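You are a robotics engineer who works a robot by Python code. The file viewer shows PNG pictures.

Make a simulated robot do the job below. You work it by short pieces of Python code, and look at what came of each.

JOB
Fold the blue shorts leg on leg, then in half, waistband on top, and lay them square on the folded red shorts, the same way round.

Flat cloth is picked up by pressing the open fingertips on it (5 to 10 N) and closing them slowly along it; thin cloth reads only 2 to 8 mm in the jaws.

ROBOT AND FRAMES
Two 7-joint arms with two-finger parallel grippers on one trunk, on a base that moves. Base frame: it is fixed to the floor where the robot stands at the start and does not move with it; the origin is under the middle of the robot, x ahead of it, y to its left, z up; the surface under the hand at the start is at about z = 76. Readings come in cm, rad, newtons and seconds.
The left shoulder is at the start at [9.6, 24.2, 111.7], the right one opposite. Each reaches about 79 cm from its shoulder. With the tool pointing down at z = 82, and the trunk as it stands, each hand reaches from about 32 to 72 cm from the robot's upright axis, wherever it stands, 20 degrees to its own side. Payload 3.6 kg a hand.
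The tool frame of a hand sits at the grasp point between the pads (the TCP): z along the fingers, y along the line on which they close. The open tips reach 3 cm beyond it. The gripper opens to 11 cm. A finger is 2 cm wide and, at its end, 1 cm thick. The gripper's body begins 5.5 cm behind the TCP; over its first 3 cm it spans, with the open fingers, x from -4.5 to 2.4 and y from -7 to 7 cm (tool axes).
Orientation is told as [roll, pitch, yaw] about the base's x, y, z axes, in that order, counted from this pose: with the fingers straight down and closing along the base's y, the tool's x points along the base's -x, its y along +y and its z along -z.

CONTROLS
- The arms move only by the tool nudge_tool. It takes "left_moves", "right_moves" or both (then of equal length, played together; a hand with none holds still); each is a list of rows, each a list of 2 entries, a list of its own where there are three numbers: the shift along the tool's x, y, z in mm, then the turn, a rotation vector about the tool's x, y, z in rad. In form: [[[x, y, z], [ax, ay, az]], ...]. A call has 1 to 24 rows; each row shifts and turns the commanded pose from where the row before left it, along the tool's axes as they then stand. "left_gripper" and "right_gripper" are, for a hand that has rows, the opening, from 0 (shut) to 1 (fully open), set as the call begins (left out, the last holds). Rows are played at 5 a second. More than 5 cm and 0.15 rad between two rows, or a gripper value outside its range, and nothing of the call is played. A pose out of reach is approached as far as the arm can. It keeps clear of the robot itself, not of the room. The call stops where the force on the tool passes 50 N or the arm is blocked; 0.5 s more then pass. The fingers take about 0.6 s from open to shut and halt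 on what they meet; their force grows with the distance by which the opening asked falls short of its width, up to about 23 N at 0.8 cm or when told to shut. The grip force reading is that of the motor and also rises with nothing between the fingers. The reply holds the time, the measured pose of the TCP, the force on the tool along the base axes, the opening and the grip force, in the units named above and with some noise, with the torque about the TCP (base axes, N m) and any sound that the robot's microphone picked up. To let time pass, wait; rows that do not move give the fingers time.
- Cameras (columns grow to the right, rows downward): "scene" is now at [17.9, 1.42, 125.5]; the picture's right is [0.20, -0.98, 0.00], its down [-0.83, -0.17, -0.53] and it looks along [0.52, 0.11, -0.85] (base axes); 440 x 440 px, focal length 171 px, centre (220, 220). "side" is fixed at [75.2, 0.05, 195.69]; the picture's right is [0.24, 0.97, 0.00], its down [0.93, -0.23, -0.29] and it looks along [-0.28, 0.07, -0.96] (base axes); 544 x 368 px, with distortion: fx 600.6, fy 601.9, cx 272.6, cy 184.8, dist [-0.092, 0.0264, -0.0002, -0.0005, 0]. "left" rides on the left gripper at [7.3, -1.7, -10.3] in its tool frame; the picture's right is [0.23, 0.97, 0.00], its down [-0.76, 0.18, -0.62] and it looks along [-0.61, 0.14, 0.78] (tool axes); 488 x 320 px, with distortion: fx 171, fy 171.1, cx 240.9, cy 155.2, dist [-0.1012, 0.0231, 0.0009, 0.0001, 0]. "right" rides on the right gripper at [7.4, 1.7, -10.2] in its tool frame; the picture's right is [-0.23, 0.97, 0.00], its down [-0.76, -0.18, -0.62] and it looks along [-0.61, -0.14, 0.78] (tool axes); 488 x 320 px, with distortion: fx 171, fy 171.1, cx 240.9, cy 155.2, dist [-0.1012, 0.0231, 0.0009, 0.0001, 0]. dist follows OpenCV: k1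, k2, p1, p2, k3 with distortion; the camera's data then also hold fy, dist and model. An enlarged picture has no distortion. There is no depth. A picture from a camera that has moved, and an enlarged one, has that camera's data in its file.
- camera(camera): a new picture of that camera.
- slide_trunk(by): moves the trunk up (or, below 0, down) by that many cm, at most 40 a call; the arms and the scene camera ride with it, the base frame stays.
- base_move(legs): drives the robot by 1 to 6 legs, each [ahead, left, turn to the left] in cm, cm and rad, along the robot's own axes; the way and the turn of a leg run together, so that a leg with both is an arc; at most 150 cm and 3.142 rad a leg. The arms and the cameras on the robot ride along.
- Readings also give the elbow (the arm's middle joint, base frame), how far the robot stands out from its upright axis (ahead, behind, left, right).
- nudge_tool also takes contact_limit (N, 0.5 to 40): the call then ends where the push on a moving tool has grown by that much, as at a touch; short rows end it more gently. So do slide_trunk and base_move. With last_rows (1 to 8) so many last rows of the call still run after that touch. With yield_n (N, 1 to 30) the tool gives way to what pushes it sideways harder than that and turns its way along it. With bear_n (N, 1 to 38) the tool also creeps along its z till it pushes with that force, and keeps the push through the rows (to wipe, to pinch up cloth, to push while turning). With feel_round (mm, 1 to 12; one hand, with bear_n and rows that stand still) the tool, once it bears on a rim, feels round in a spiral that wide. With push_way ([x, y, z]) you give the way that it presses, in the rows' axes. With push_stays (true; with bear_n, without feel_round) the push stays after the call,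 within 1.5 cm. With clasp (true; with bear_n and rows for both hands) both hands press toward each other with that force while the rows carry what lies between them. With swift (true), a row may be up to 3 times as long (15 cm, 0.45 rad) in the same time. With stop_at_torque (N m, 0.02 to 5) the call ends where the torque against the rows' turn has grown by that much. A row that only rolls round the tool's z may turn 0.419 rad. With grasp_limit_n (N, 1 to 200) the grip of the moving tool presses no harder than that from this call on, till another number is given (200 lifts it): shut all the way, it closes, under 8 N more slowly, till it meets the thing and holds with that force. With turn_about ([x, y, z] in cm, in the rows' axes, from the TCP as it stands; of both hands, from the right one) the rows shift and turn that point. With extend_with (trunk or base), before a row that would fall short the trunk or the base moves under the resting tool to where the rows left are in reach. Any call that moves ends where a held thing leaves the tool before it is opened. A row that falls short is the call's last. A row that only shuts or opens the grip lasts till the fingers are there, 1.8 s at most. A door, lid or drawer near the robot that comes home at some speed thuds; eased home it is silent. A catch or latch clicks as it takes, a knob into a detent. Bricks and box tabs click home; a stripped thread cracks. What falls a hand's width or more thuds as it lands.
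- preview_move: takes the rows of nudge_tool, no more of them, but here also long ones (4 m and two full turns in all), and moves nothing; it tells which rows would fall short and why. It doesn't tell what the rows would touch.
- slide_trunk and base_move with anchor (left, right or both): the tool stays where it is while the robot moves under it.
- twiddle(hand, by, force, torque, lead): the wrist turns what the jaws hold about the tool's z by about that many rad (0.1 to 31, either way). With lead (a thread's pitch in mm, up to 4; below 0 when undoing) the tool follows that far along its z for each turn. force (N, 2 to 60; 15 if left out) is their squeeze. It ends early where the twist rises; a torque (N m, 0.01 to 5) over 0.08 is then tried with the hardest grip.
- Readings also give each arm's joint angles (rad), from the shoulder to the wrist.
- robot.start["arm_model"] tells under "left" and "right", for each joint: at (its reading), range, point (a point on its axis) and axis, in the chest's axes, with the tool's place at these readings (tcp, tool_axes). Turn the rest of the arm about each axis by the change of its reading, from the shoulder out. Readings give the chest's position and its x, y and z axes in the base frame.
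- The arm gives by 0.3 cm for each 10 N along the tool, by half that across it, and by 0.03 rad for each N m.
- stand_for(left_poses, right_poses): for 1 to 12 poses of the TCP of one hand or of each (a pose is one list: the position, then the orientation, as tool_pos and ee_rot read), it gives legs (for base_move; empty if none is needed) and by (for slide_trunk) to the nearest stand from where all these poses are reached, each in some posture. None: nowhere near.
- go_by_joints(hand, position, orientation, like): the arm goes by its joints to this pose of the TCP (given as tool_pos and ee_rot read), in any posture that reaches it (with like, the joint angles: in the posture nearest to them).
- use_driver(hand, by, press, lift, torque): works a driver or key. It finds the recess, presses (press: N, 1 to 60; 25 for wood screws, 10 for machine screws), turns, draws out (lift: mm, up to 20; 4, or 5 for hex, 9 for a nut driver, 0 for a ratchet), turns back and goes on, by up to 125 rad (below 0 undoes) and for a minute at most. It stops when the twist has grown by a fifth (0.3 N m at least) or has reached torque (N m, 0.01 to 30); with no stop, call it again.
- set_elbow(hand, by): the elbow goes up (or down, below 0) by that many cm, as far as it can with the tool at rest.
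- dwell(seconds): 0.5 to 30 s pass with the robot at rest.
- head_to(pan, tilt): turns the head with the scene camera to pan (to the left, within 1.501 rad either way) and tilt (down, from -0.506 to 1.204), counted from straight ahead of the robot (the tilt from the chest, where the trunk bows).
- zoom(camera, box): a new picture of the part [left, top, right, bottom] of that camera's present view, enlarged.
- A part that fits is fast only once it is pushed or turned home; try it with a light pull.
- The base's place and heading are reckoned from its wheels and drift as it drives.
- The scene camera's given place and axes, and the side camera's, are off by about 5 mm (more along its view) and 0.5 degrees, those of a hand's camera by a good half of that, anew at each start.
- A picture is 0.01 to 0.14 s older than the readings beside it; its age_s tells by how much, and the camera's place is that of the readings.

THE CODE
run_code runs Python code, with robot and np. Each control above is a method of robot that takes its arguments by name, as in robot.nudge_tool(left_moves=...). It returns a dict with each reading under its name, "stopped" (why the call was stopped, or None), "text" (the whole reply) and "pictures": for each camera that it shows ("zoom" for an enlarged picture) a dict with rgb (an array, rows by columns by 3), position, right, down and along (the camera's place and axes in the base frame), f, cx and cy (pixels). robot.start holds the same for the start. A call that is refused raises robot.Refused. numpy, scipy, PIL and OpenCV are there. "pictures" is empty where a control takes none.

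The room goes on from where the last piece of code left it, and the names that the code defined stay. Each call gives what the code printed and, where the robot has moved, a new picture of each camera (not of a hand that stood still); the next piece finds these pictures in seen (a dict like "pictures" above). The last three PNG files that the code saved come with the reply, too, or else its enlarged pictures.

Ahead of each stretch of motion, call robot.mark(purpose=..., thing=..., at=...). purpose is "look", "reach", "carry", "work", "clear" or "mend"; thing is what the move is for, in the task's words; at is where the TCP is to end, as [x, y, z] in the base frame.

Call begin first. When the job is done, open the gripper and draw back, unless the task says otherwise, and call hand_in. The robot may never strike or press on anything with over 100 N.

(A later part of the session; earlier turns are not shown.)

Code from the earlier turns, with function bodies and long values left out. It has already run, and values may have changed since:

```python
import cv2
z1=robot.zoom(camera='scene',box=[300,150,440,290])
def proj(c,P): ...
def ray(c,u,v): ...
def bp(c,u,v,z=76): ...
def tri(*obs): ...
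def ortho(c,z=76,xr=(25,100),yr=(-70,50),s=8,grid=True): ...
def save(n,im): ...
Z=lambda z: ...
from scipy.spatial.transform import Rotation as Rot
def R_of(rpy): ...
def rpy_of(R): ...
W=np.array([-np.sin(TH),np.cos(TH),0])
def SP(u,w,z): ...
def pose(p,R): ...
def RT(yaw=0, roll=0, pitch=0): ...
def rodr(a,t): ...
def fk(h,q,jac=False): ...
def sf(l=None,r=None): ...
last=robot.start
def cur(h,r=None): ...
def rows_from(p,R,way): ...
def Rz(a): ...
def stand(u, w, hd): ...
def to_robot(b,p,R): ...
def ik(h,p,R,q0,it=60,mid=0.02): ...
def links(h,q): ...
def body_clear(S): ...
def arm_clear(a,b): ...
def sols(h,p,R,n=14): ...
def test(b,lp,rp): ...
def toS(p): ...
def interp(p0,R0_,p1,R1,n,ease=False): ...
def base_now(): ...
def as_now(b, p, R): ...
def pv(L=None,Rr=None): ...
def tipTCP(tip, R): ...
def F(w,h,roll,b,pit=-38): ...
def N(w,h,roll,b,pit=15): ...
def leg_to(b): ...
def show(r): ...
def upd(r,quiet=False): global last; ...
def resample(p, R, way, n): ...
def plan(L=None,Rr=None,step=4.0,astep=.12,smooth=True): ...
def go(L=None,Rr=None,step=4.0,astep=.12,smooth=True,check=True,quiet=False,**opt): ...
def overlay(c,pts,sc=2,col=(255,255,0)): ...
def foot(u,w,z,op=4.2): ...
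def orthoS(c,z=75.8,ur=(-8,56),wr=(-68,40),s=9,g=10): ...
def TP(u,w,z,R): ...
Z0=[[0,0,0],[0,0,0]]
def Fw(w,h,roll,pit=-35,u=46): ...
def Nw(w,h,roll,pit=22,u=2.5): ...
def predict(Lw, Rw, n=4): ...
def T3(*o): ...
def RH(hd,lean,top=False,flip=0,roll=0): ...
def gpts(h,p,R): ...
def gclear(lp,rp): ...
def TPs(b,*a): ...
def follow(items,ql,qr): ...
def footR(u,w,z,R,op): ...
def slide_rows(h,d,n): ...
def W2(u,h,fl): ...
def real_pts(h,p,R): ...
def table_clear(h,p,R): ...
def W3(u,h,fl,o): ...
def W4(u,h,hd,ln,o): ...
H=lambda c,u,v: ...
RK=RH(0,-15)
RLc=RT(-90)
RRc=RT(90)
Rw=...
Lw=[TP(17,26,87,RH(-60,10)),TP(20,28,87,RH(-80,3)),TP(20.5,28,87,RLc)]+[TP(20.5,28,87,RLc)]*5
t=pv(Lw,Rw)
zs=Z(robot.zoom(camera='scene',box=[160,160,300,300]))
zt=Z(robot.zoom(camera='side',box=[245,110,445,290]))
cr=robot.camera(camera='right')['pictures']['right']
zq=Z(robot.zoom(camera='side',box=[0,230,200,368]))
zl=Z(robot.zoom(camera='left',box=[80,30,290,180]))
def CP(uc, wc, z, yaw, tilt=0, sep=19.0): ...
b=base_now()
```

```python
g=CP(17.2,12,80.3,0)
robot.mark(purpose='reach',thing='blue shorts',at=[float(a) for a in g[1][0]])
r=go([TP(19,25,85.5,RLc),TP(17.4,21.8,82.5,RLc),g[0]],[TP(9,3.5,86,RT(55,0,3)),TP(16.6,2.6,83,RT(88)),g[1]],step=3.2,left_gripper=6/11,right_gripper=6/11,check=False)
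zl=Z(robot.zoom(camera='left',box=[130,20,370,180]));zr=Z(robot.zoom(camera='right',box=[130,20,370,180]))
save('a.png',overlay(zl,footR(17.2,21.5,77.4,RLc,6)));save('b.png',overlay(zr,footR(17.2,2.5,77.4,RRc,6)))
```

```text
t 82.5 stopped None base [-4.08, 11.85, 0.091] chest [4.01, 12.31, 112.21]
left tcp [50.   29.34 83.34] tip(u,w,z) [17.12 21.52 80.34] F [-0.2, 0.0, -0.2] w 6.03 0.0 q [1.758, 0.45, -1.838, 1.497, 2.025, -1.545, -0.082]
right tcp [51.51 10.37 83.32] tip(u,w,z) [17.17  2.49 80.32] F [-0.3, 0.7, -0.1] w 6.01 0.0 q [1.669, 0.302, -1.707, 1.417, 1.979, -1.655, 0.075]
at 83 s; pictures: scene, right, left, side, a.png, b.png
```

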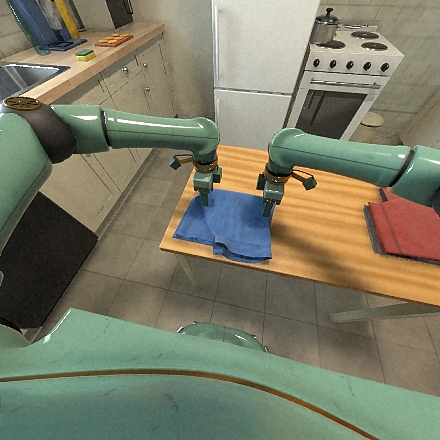

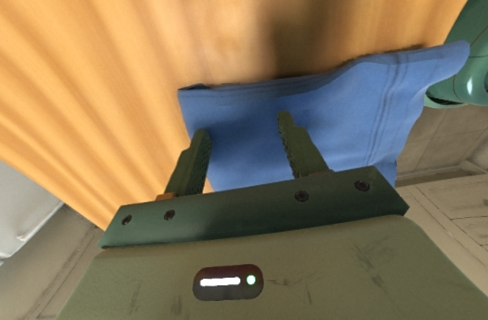

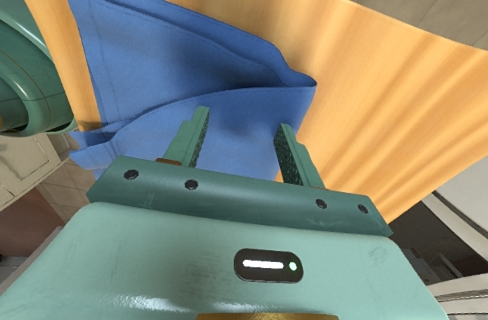

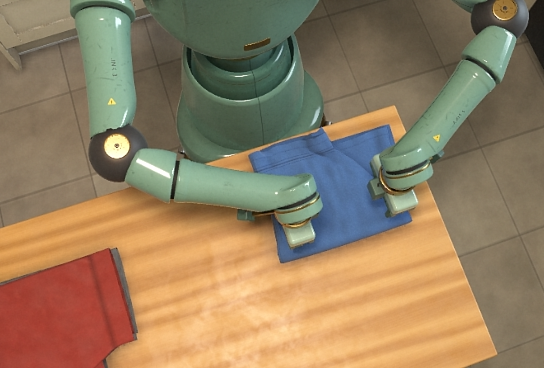

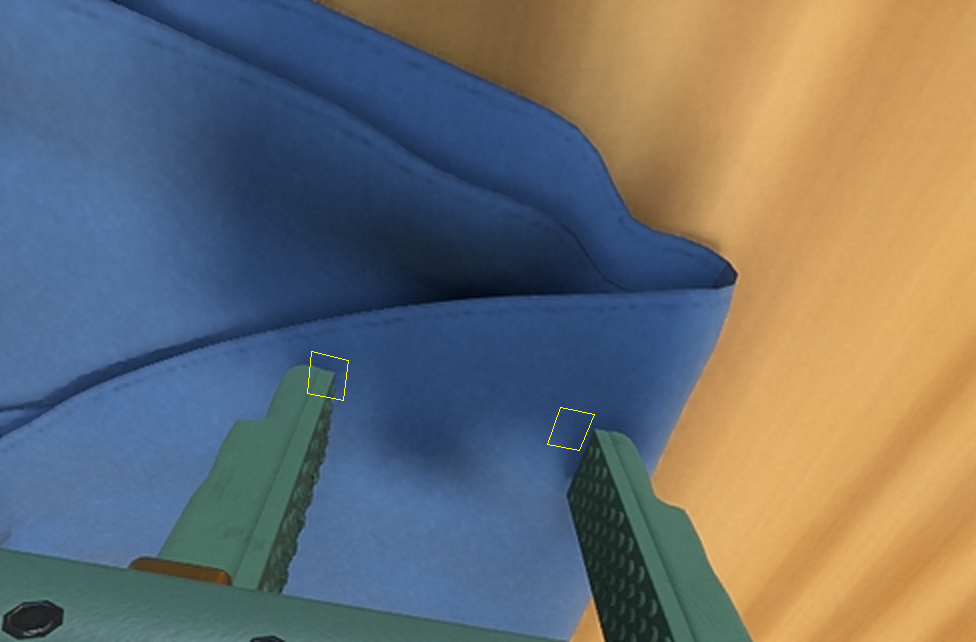

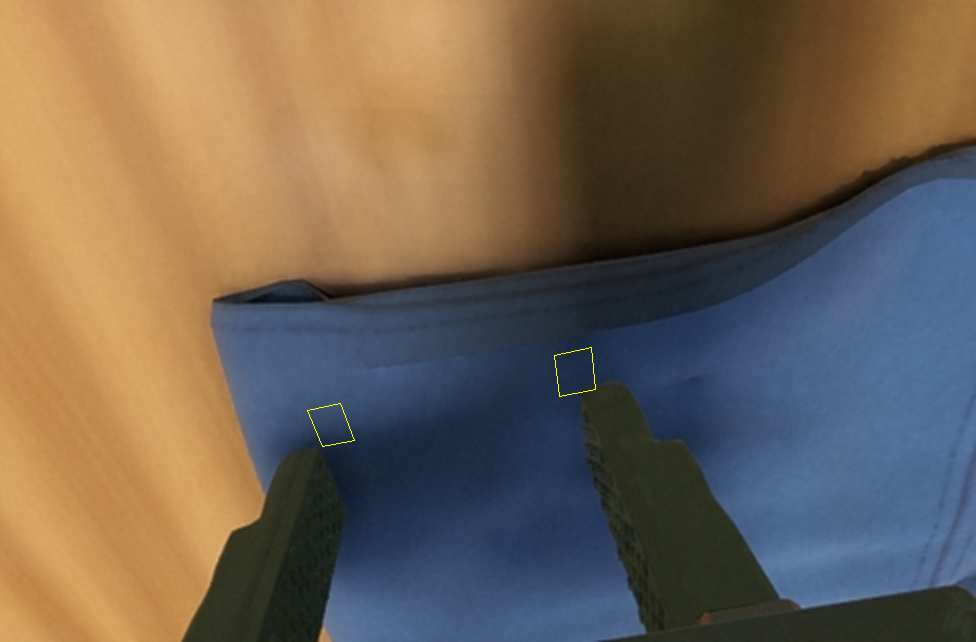

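```python
SEP=17.6;WC=11.7
zz=(79.2,78.4,77.9,77.6,77.3,77.0,76.8)
gs=[CP(17.5,WC,z,0,sep=SEP) for z in zz]
kw={'left_moves':rows_from(*cur('left'),[g_[0] for g_ in gs]),'right_moves':rows_from(*cur('right'),[g_[1] for g_ in gs])}
r=upd(robot.nudge_tool(**kw,contact_limit=5))
robot.mark(purpose='reach',thing='blue shorts',at=[float(a) for a in cur('right')[0]])
r=upd(robot.nudge_tool(left_moves=[Z0]*6,right_moves=[Z0]*6,bear_n=9))
zl=Z(robot.zoom(camera='left',box=[130,40,370,200]));zr=Z(robot.zoom(camera='right',box=[130,40,370,200]))
save('a.png',overlay(zl,[]));save('b.png',overlay(zr,[]))
```

```text
t 85.0 stopped stopped in row 7 (right hand): the force on the tool changed by as much as was asked; the commanded pose now lies on the row's line, as far along as the tool got base [-4.08, 11.84, 0.091] chest [3.97, 12.31, 112.21]
left tcp [50.43 28.33 80.42] tip(u,w,z) [17.51 20.46 77.42] F [-0.7, 0.0, 2.9] w 6.01 0.1 q [1.691, 0.41, -1.836, 1.44, 1.953, -1.491, -0.098]
right tcp [51.86 10.83 80.41] tip(u,w,z) [17.53  2.91 77.41] F [-0.8, 0.3, 2.9] w 5.98 0.2 q [1.607, 0.265, -1.71, 1.339, 1.93, -1.618, 0.028]
t 86.3 stopped None base [-4.08, 11.85, 0.091] chest [3.85, 12.3, 112.26]
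left tcp [50.45 28.33 80.24] tip(u,w,z) [17.54 20.45 77.24] F [-1.6, 0.7, 8.1] w 5.98 0.0 q [1.686, 0.408, -1.836, 1.436, 1.944, -1.484, -0.099]
right tcp [51.81 10.84 80.23] tip(u,w,z) [17.5   2.93 77.23] F [-1.8, -0.7, 8.7] w 5.96 0.1 q [1.6, 0.264, -1.71, 1.335, 1.92, -1.613, 0.024]
at 86 s; pictures: scene, right, left, side, a.png, b.png
```

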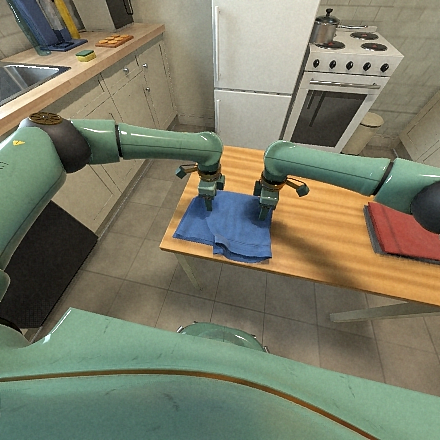

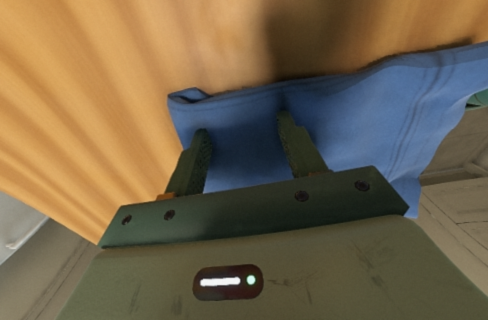

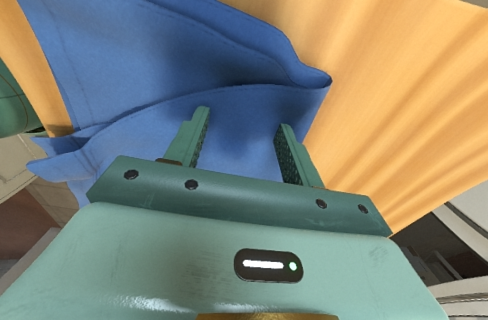

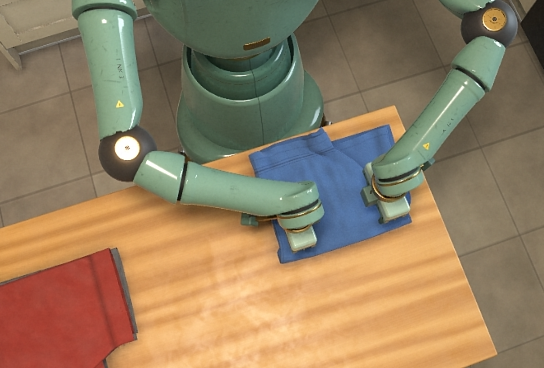

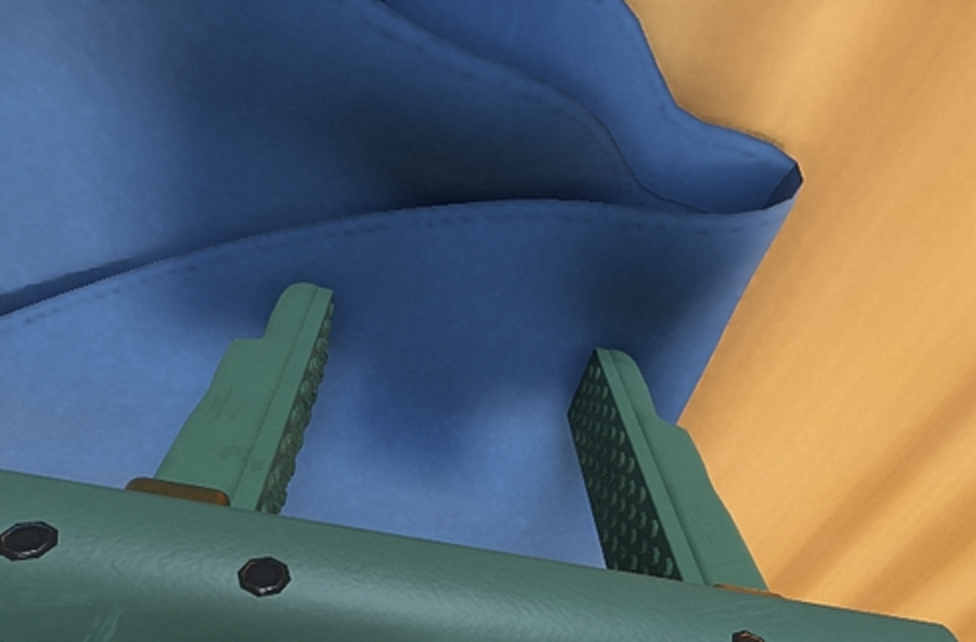

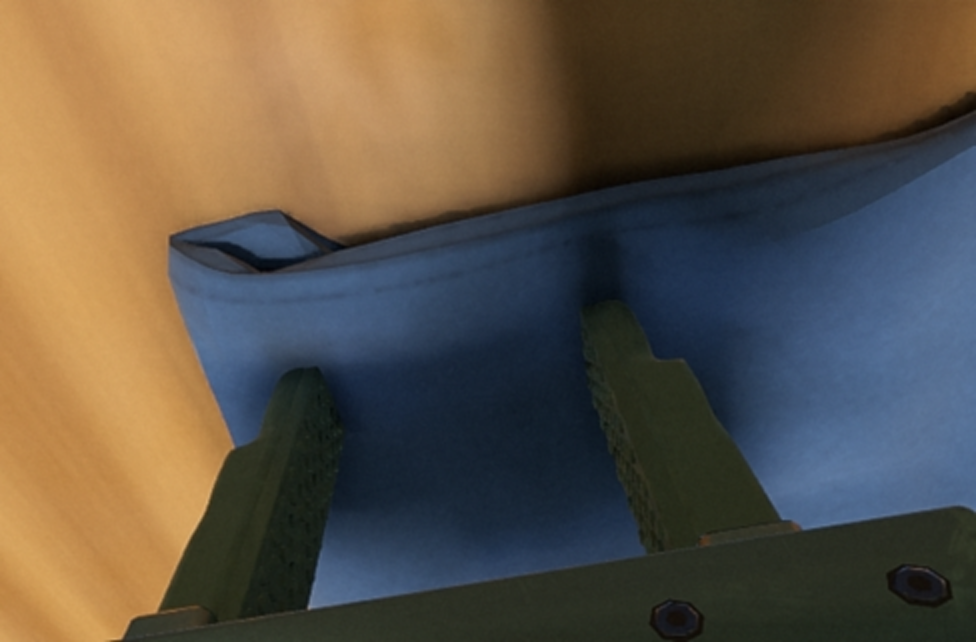

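```python
r=upd(robot.nudge_tool(left_moves=[Z0]*12,right_moves=[Z0]*12,bear_n=9,left_gripper=0,right_gripper=0,grasp_limit_n=7.8))
zl=Z(robot.zoom(camera='left',box=[130,30,370,190]));zr=Z(robot.zoom(camera='right',box=[130,30,370,190]))
save('a.png',overlay(zl,[]));save('b.png',overlay(zr,[]))
zt=Z(robot.zoom(camera='side',box=[245,110,445,290]));save('c.png',cv2.resize(zt['rgb'],None,fx=2,fy=2))
```

```text
t 93.7 stopped None base [-4.08, 11.85, 0.091] chest [3.92, 12.32, 112.25]
left tcp [50.5  28.36 80.24] tip(u,w,z) [17.58 20.49 77.24] F [0.7, -0.2, 8.5] w 1.57 6.4 q [1.684, 0.408, -1.833, 1.435, 1.948, -1.492, -0.096]
right tcp [51.89 10.86 80.17] tip(u,w,z) [17.58  2.95 77.17] F [0.8, 2.0, 8.9] w 1.64 5.7 q [1.599, 0.264, -1.705, 1.333, 1.918, -1.614, 0.021]
at 95 s; pictures: scene, right, left, side, a.png, b.png, c.png
```

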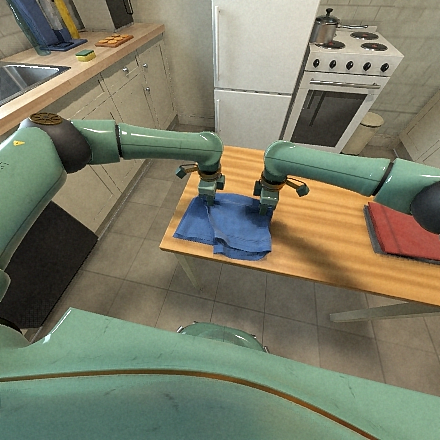

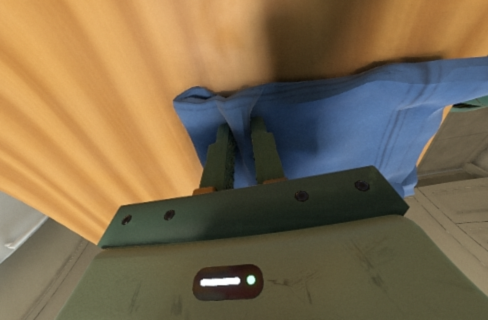

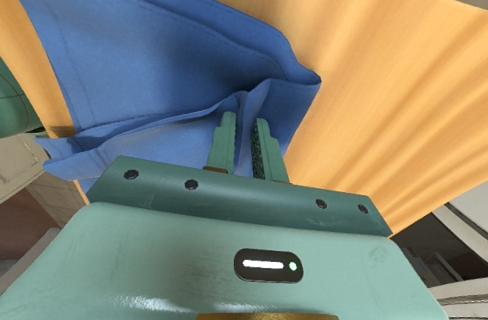

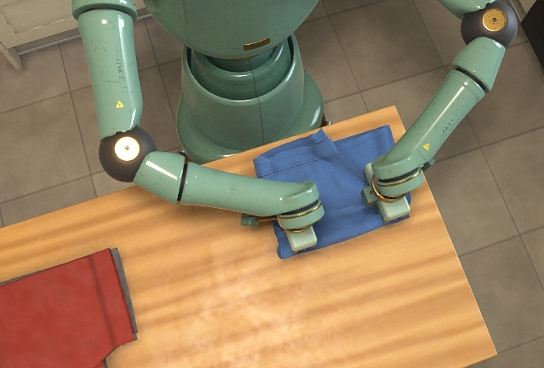

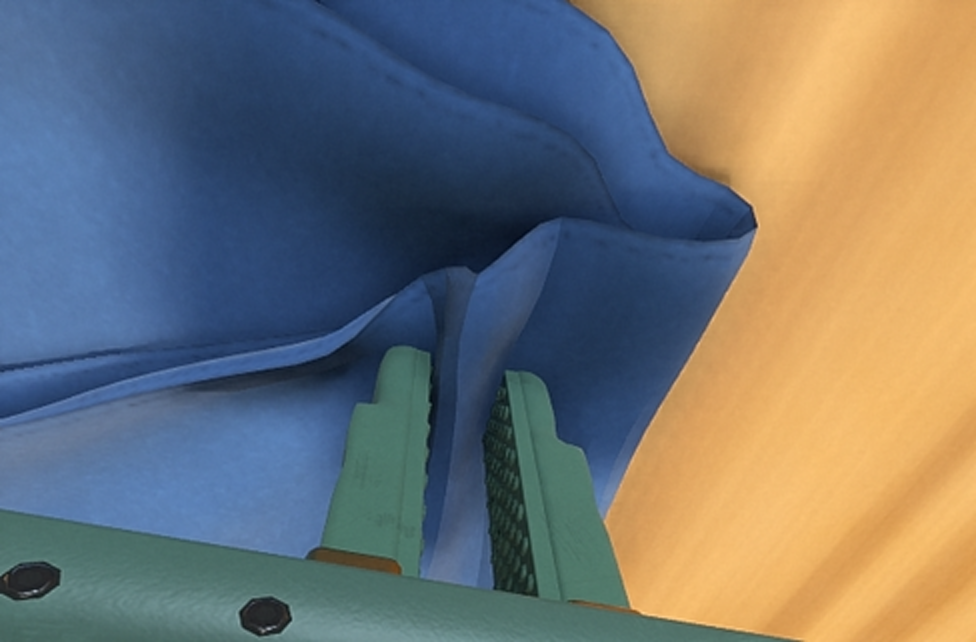

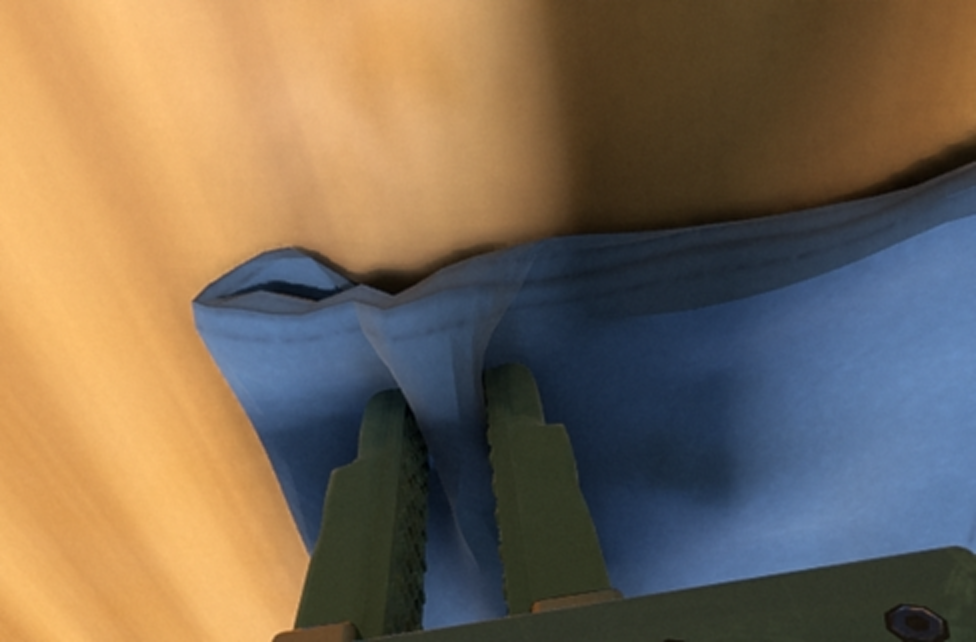

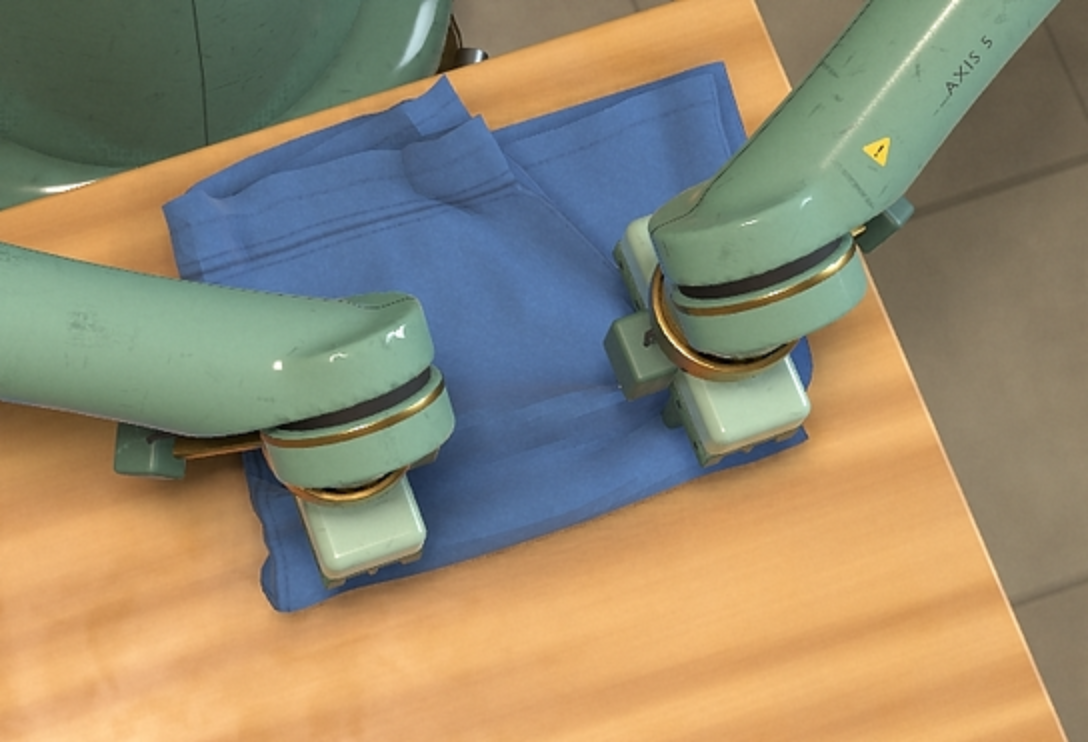

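```python
robot.mark(purpose='mend',thing='blue shorts',at=[float(a) for a in cur('right')[0]])
for o in (3.0,4.5,6.0):
    r=upd(robot.nudge_tool(left_moves=[Z0]*2,right_moves=[Z0]*2,bear_n=7,left_gripper=o/11,right_gripper=o/11),quiet=(o<6))
zl=Z(robot.zoom(camera='left',box=[130,30,370,190]));zr=Z(robot.zoom(camera='right',box=[130,30,370,190]))
save('a.png',overlay(zl,[]));save('b.png',overlay(zr,[]))
zt=Z(robot.zoom(camera='side',box=[245,110,445,290]));save('c.png',cv2.resize(zt['rgb'],None,fx=2,fy=2))
```

```text
t 97.6 stopped None base [-4.08, 11.85, 0.091] chest [3.9, 12.32, 112.25]
left tcp [50.51 28.32 80.2 ] tip(u,w,z) [17.59 20.44 77.2 ] F [-1.1, 0.3, 6.4] w 5.88 0.0 q [1.682, 0.407, -1.829, 1.431, 1.948, -1.492, -0.099]
right tcp [51.77 10.86 80.2 ] tip(u,w,z) [17.46  2.94 77.2 ] F [-2.0, 0.9, 7.0] w 5.88 0.2 q [1.6, 0.264, -1.707, 1.339, 1.918, -1.618, 0.028]
at 99 s; pictures: scene, right, left, side, a.png, b.png, c.png
```

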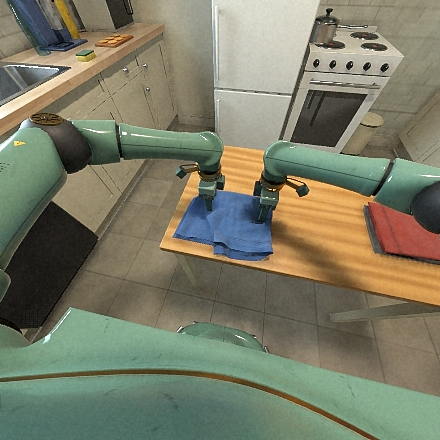

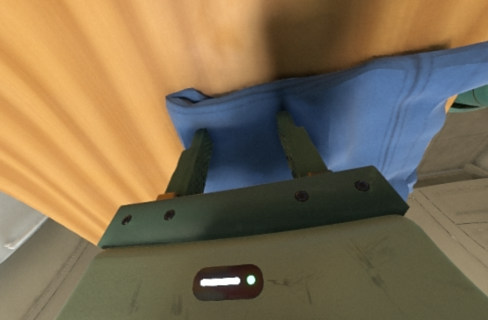

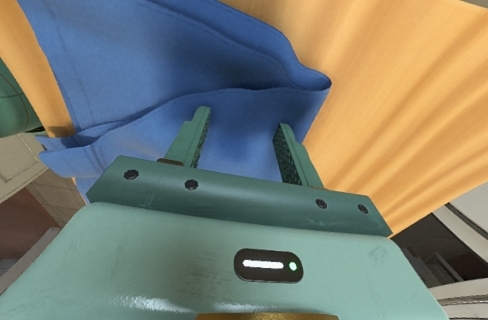

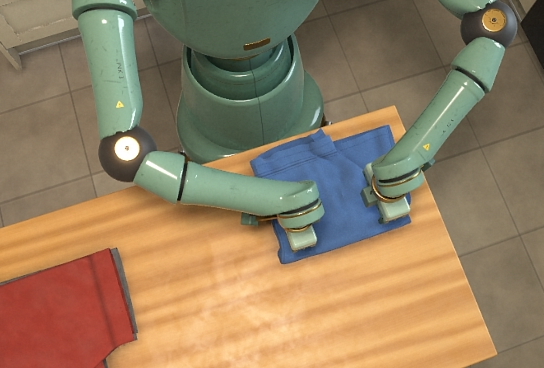

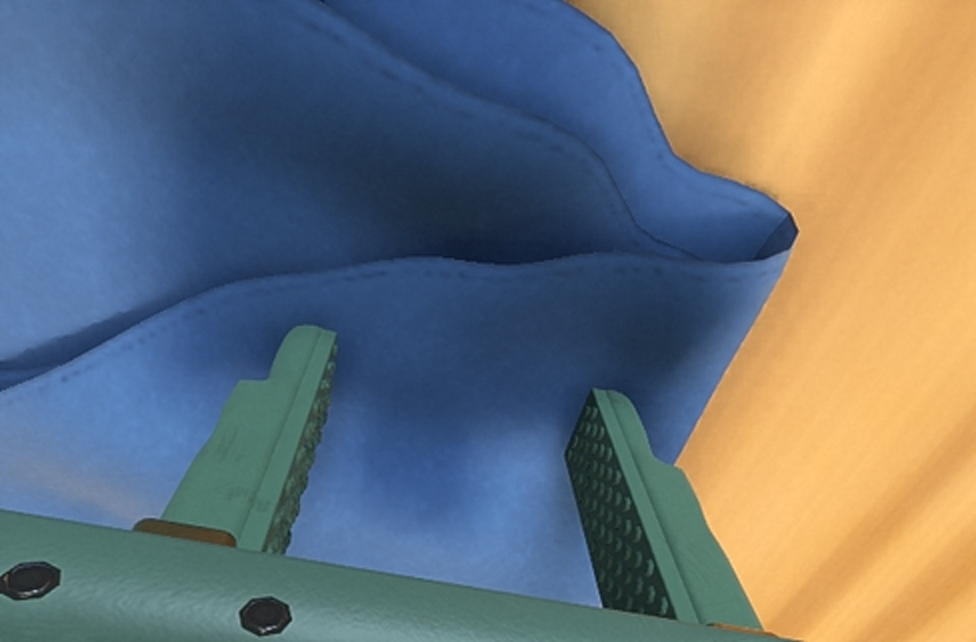

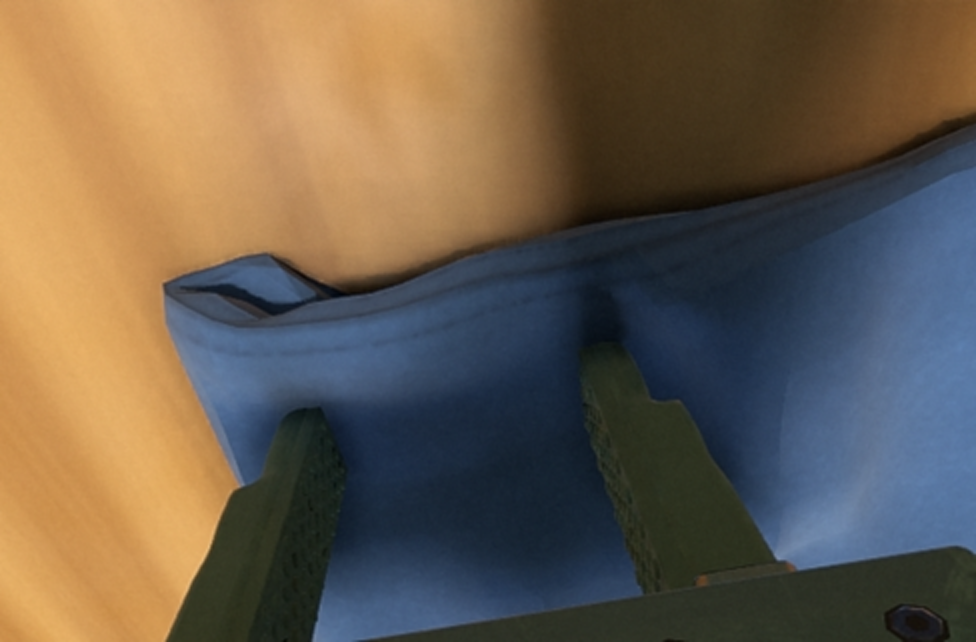

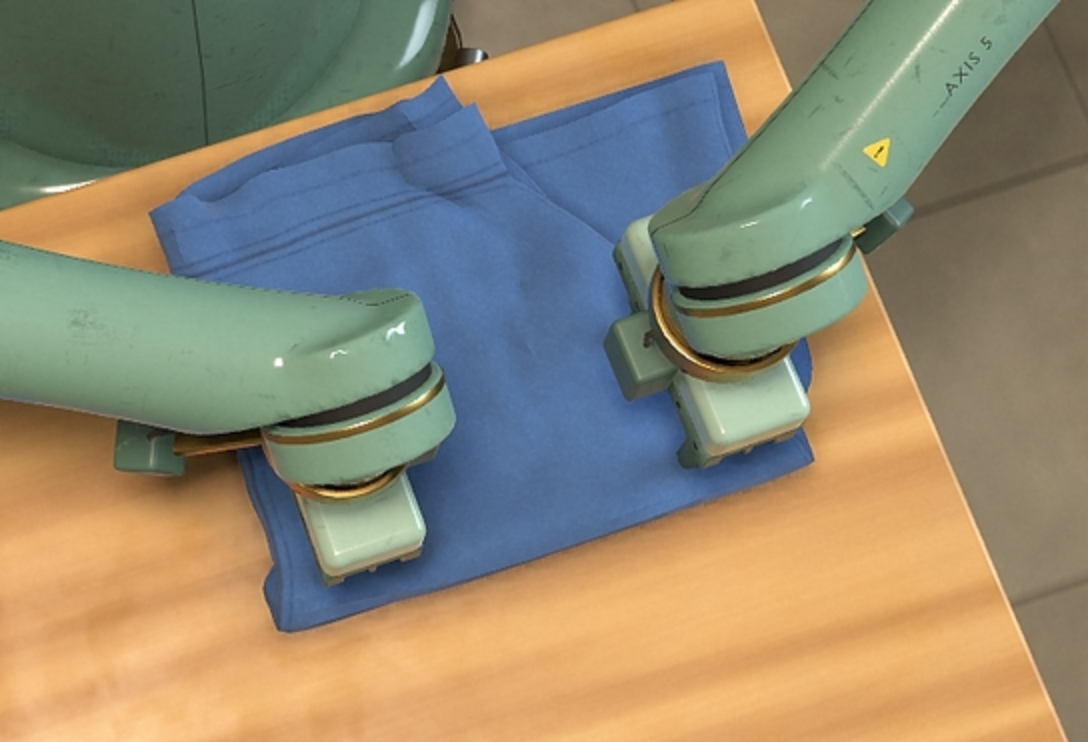

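```python
def tilt_for(g): return min(15.,np.degrees(np.arcsin(0.85/(g+.7))))
def SC(g,z,un=16.2):
    th=tilt_for(g);t=np.radians(th)
    return CP(un+g/2*np.cos(t),WC,z-g/2*np.sin(t),0,tilt=th,sep=SEP)
up=CP(17.6,WC,79.8,0,sep=SEP)
robot.mark(purpose='mend',thing='blue shorts',at=[float(a) for a in SC(7.8,77.2)[1][0]])
go([up[0]],[up[1]],step=1.6,check=False,quiet=True)
ws=[SC(7.8,80.8,15.6),SC(7.8,80.2),SC(7.8,77.75)]
r=go([w[0] for w in ws],[w[1] for w in ws],step=1.2,astep=.06,check=False,left_gripper=7.8/11,right_gripper=7.8/11)
zl=Z(robot.zoom(camera='left',box=[130,40,370,200]));zr=Z(robot.zoom(camera='right',box=[130,40,370,200]))
save('a.png',overlay(zl,[]));save('b.png',overlay(zr,[]))
```

```text
t 101.1 stopped None base [-4.08, 11.85, 0.091] chest [4.08, 12.34, 112.24]
left tcp [53.31 28.55 80.38] tip(u,w,z) [20.08 20.47 77.39] F [0.2, -0.1, 0.1] w 7.77 0.0 q [1.658, 0.304, -1.787, 1.154, 2.121, -1.62, -0.257]
right tcp [54.73 11.13 80.38] tip(u,w,z) [20.11  2.99 77.4 ] F [-0.1, 0.4, 0.4] w 7.79 0.1 q [1.583, 0.155, -1.656, 1.033, 2.072, -1.724, -0.154]
at 101 s; pictures: scene, right, left, side, a.png, b.png
```

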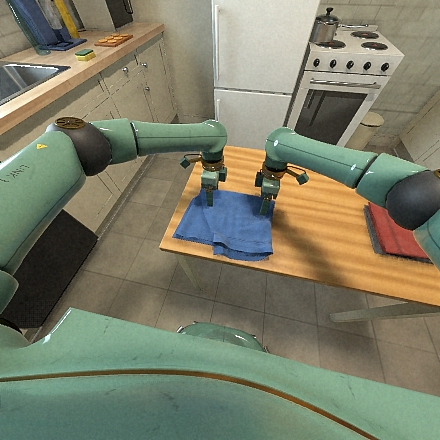

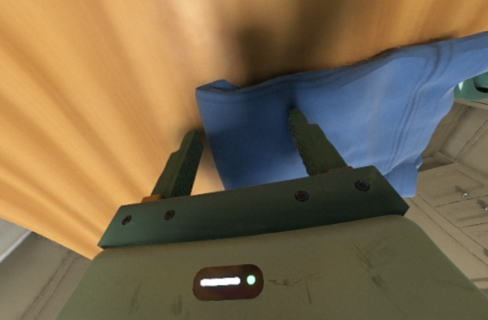

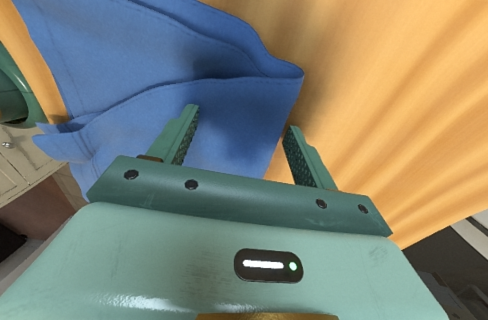

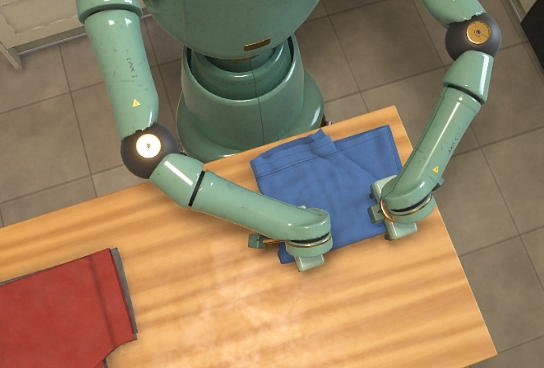

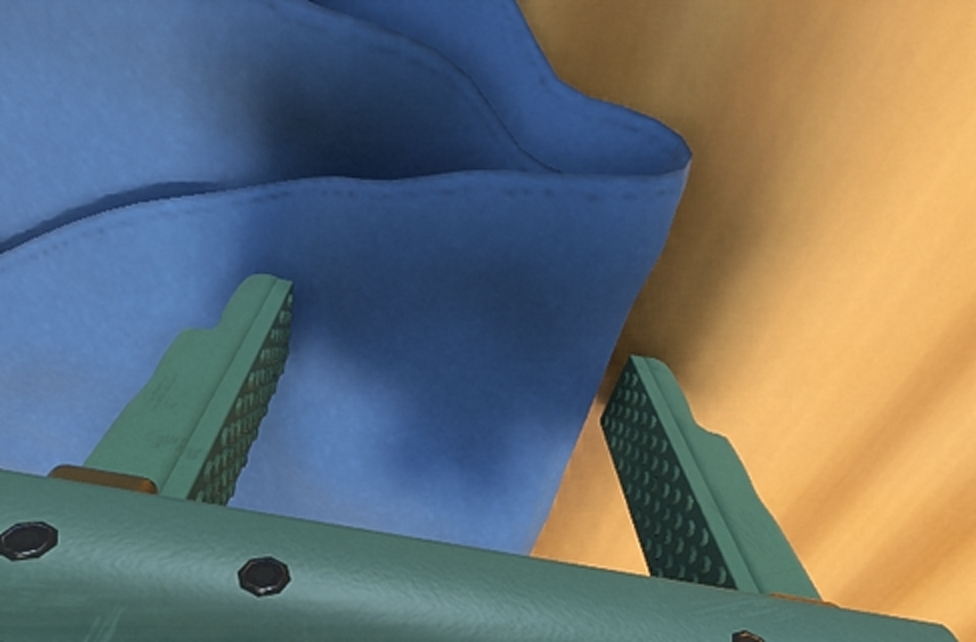

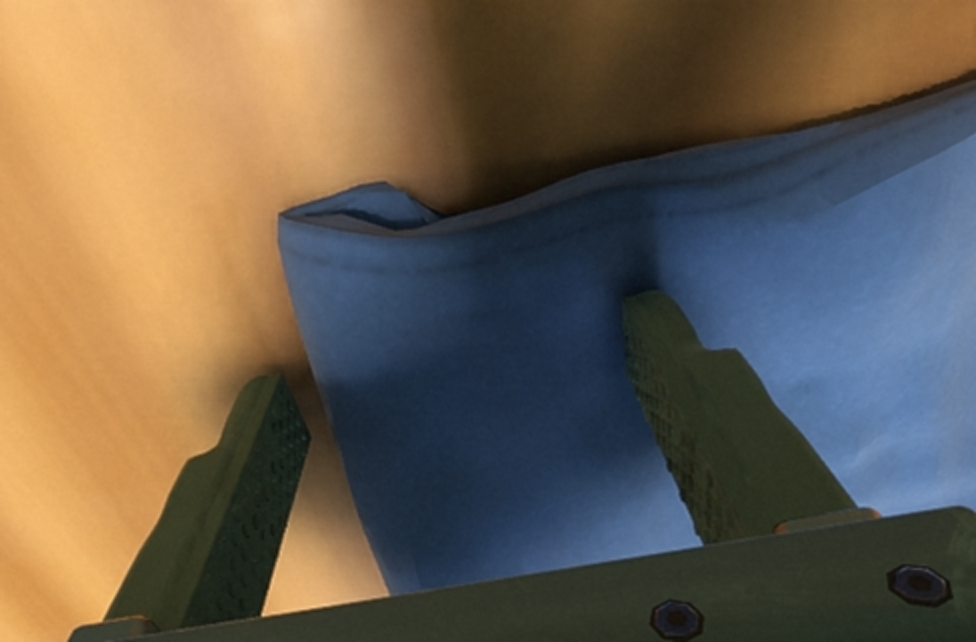

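```python
ZP=77.13
prev=SC(7.8,ZP)
r=upd(robot.nudge_tool(left_moves=rows_from(*cur('left'),interp(*cur('left'),*prev[0],3))+[Z0],right_moves=rows_from(*cur('right'),interp(*cur('right'),*prev[1],3))+[Z0]))
robot.mark(purpose='reach',thing='blue shorts',at=[float(a) for a in SC(2,ZP)[1][0]])
def scoop(gs):
    global prev
    for g_ in gs:
        nx=SC(g_,ZP)
        r=upd(robot.nudge_tool(left_moves=rows_from(*prev[0],interp(*prev[0],*nx[0],2)),right_moves=rows_from(*prev[1],interp(*prev[1],*nx[1],2)),left_gripper=g_/11,right_gripper=g_/11),quiet=True)
        prev=nx
        print(g_,r['time_s'],r['stopped'],r['left_gripper_width'],r['right_gripper_width'],r['left_ft_force'],r['right_ft_force'],toS(cur('left')[0]+3*cur('left')[1][:,2]))
        if r['stopped'] or max(r['left_ft_force'][2],r['right_ft_force'][2])>14: break
if max(r['left_ft_force'][2],r['right_ft_force'][2])<11: scoop([6.6,5.5,4.4])
zl=Z(robot.zoom(camera='left',box=[130,30,370,190]));zr=Z(robot.zoom(camera='right',box=[130,30,370,190]))
save('a.png',overlay(zl,[]));save('b.png',overlay(zr,[]))
```

```text
t 102.2 stopped None base [-4.08, 11.85, 0.091] chest [4.0, 12.33, 112.23]
left tcp [53.28 28.59 79.76] tip(u,w,z) [20.06 20.5  76.77] F [0.8, -0.4, 2.4] w 7.77 0.1 q [1.644, 0.3, -1.785, 1.143, 2.11, -1.609, -0.265]
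right tcp [54.64 11.03 79.75] tip(u,w,z) [20.03  2.91 76.76] F [0.5, 0.8, 2.8] w 7.77 0.1 q [1.571, 0.161, -1.656, 1.04, 2.051, -1.703, -0.148]
6.6 103.3 None 6.59 6.59 [-0.4, -0.4, 2.4] [0.1, 0.7, 2.5] [19.44 20.53 76.81]
5.5 104.2 None 5.5 5.52 [0.4, -0.1, 2.0] [-0.2, 0.6, 2.4] [18.89 20.51 76.81]
4.4 105.2 None 4.51 4.47 [1.3, -0.4, 4.5] [-0.3, 0.7, 2.5] [18.43 20.48 76.85]
at 105 s; pictures: scene, right, left, side, a.png, b.png
```

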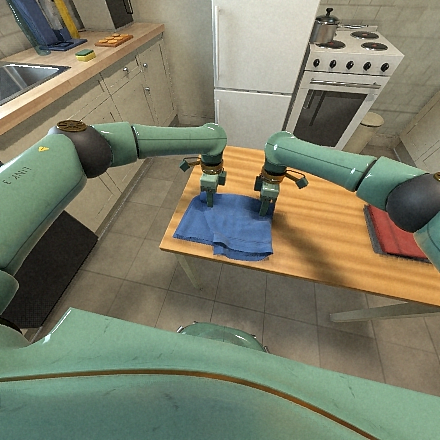

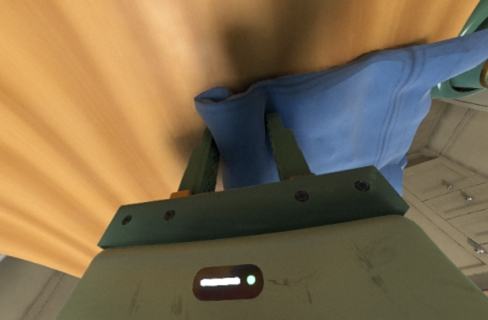

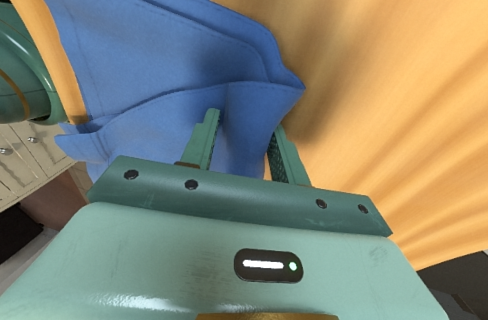

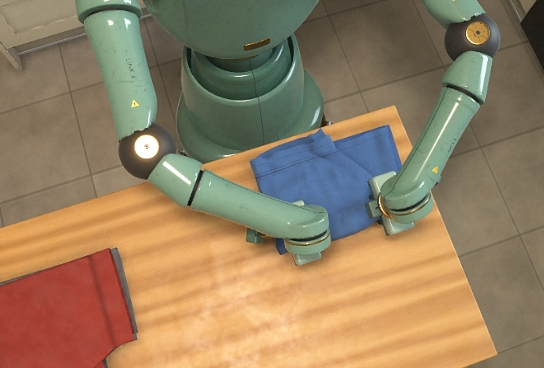

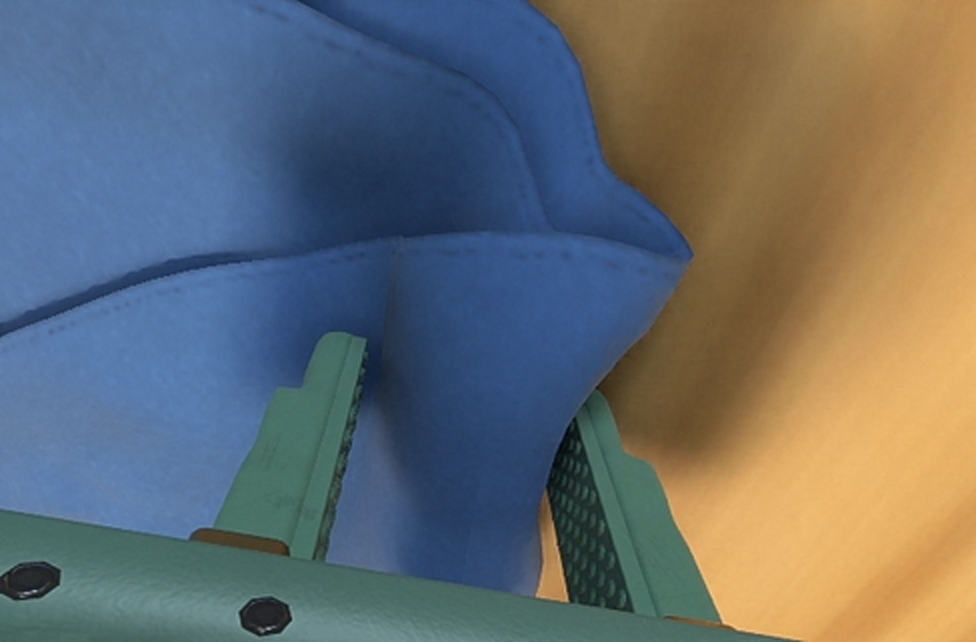

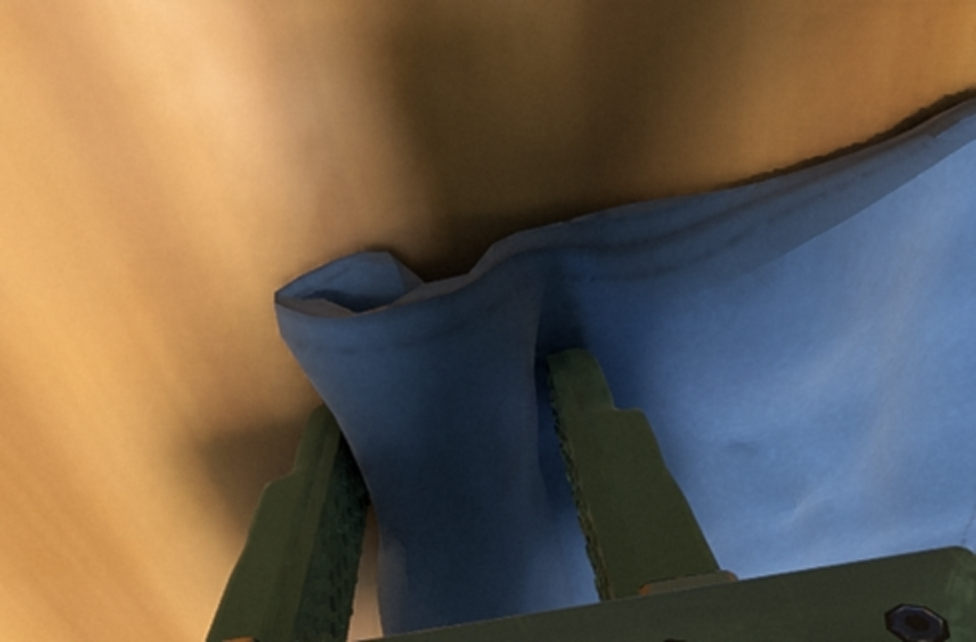

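```python
scoop([3.4,2.5])
nx=SC(1.7,ZP)
r=upd(robot.nudge_tool(left_moves=rows_from(*prev[0],interp(*prev[0],*nx[0],2))+[Z0]*2,right_moves=rows_from(*prev[1],interp(*prev[1],*nx[1],2))+[Z0]*2,left_gripper=0,right_gripper=0,grasp_limit_n=200))
zl=Z(robot.zoom(camera='left',box=[130,30,370,190]));zr=Z(robot.zoom(camera='right',box=[130,30,370,190]))
save('a.png',overlay(zl,[]));save('b.png',overlay(zr,[]))
zt=Z(robot.zoom(camera='side',box=[245,110,445,290]));save('c.png',cv2.resize(zt['rgb'],None,fx=2,fy=2))
```

```text
3.4 106.8 None 3.36 3.36 [0.4, -0.6, 5.3] [-0.7, 1.3, 5.2] [17.84 20.46 76.87]
2.5 107.7 None 2.6 2.6 [0.7, 0.6, 6.4] [-1.0, 1.1, 4.4] [17.4  20.45 76.92]
t 109.1 stopped None base [-4.08, 11.85, 0.091] chest [3.98, 12.32, 112.22]
left tcp [50.73 28.3  79.99] tip(u,w,z) [17.01 20.41 77.09] F [0.6, -1.3, 5.9] w 1.7 23.5 q [1.635, 0.281, -1.785, 1.1, 2.297, -1.759, -0.243]
right tcp [52.04 10.82 79.87] tip(u,w,z) [16.96  2.9  76.97] F [1.6, 1.5, 4.3] w 1.62 22.5 q [1.562, 0.147, -1.651, 1.005, 2.225, -1.838, -0.117]
at 109 s; pictures: scene, right, left, side, a.png, b.png, c.png
```

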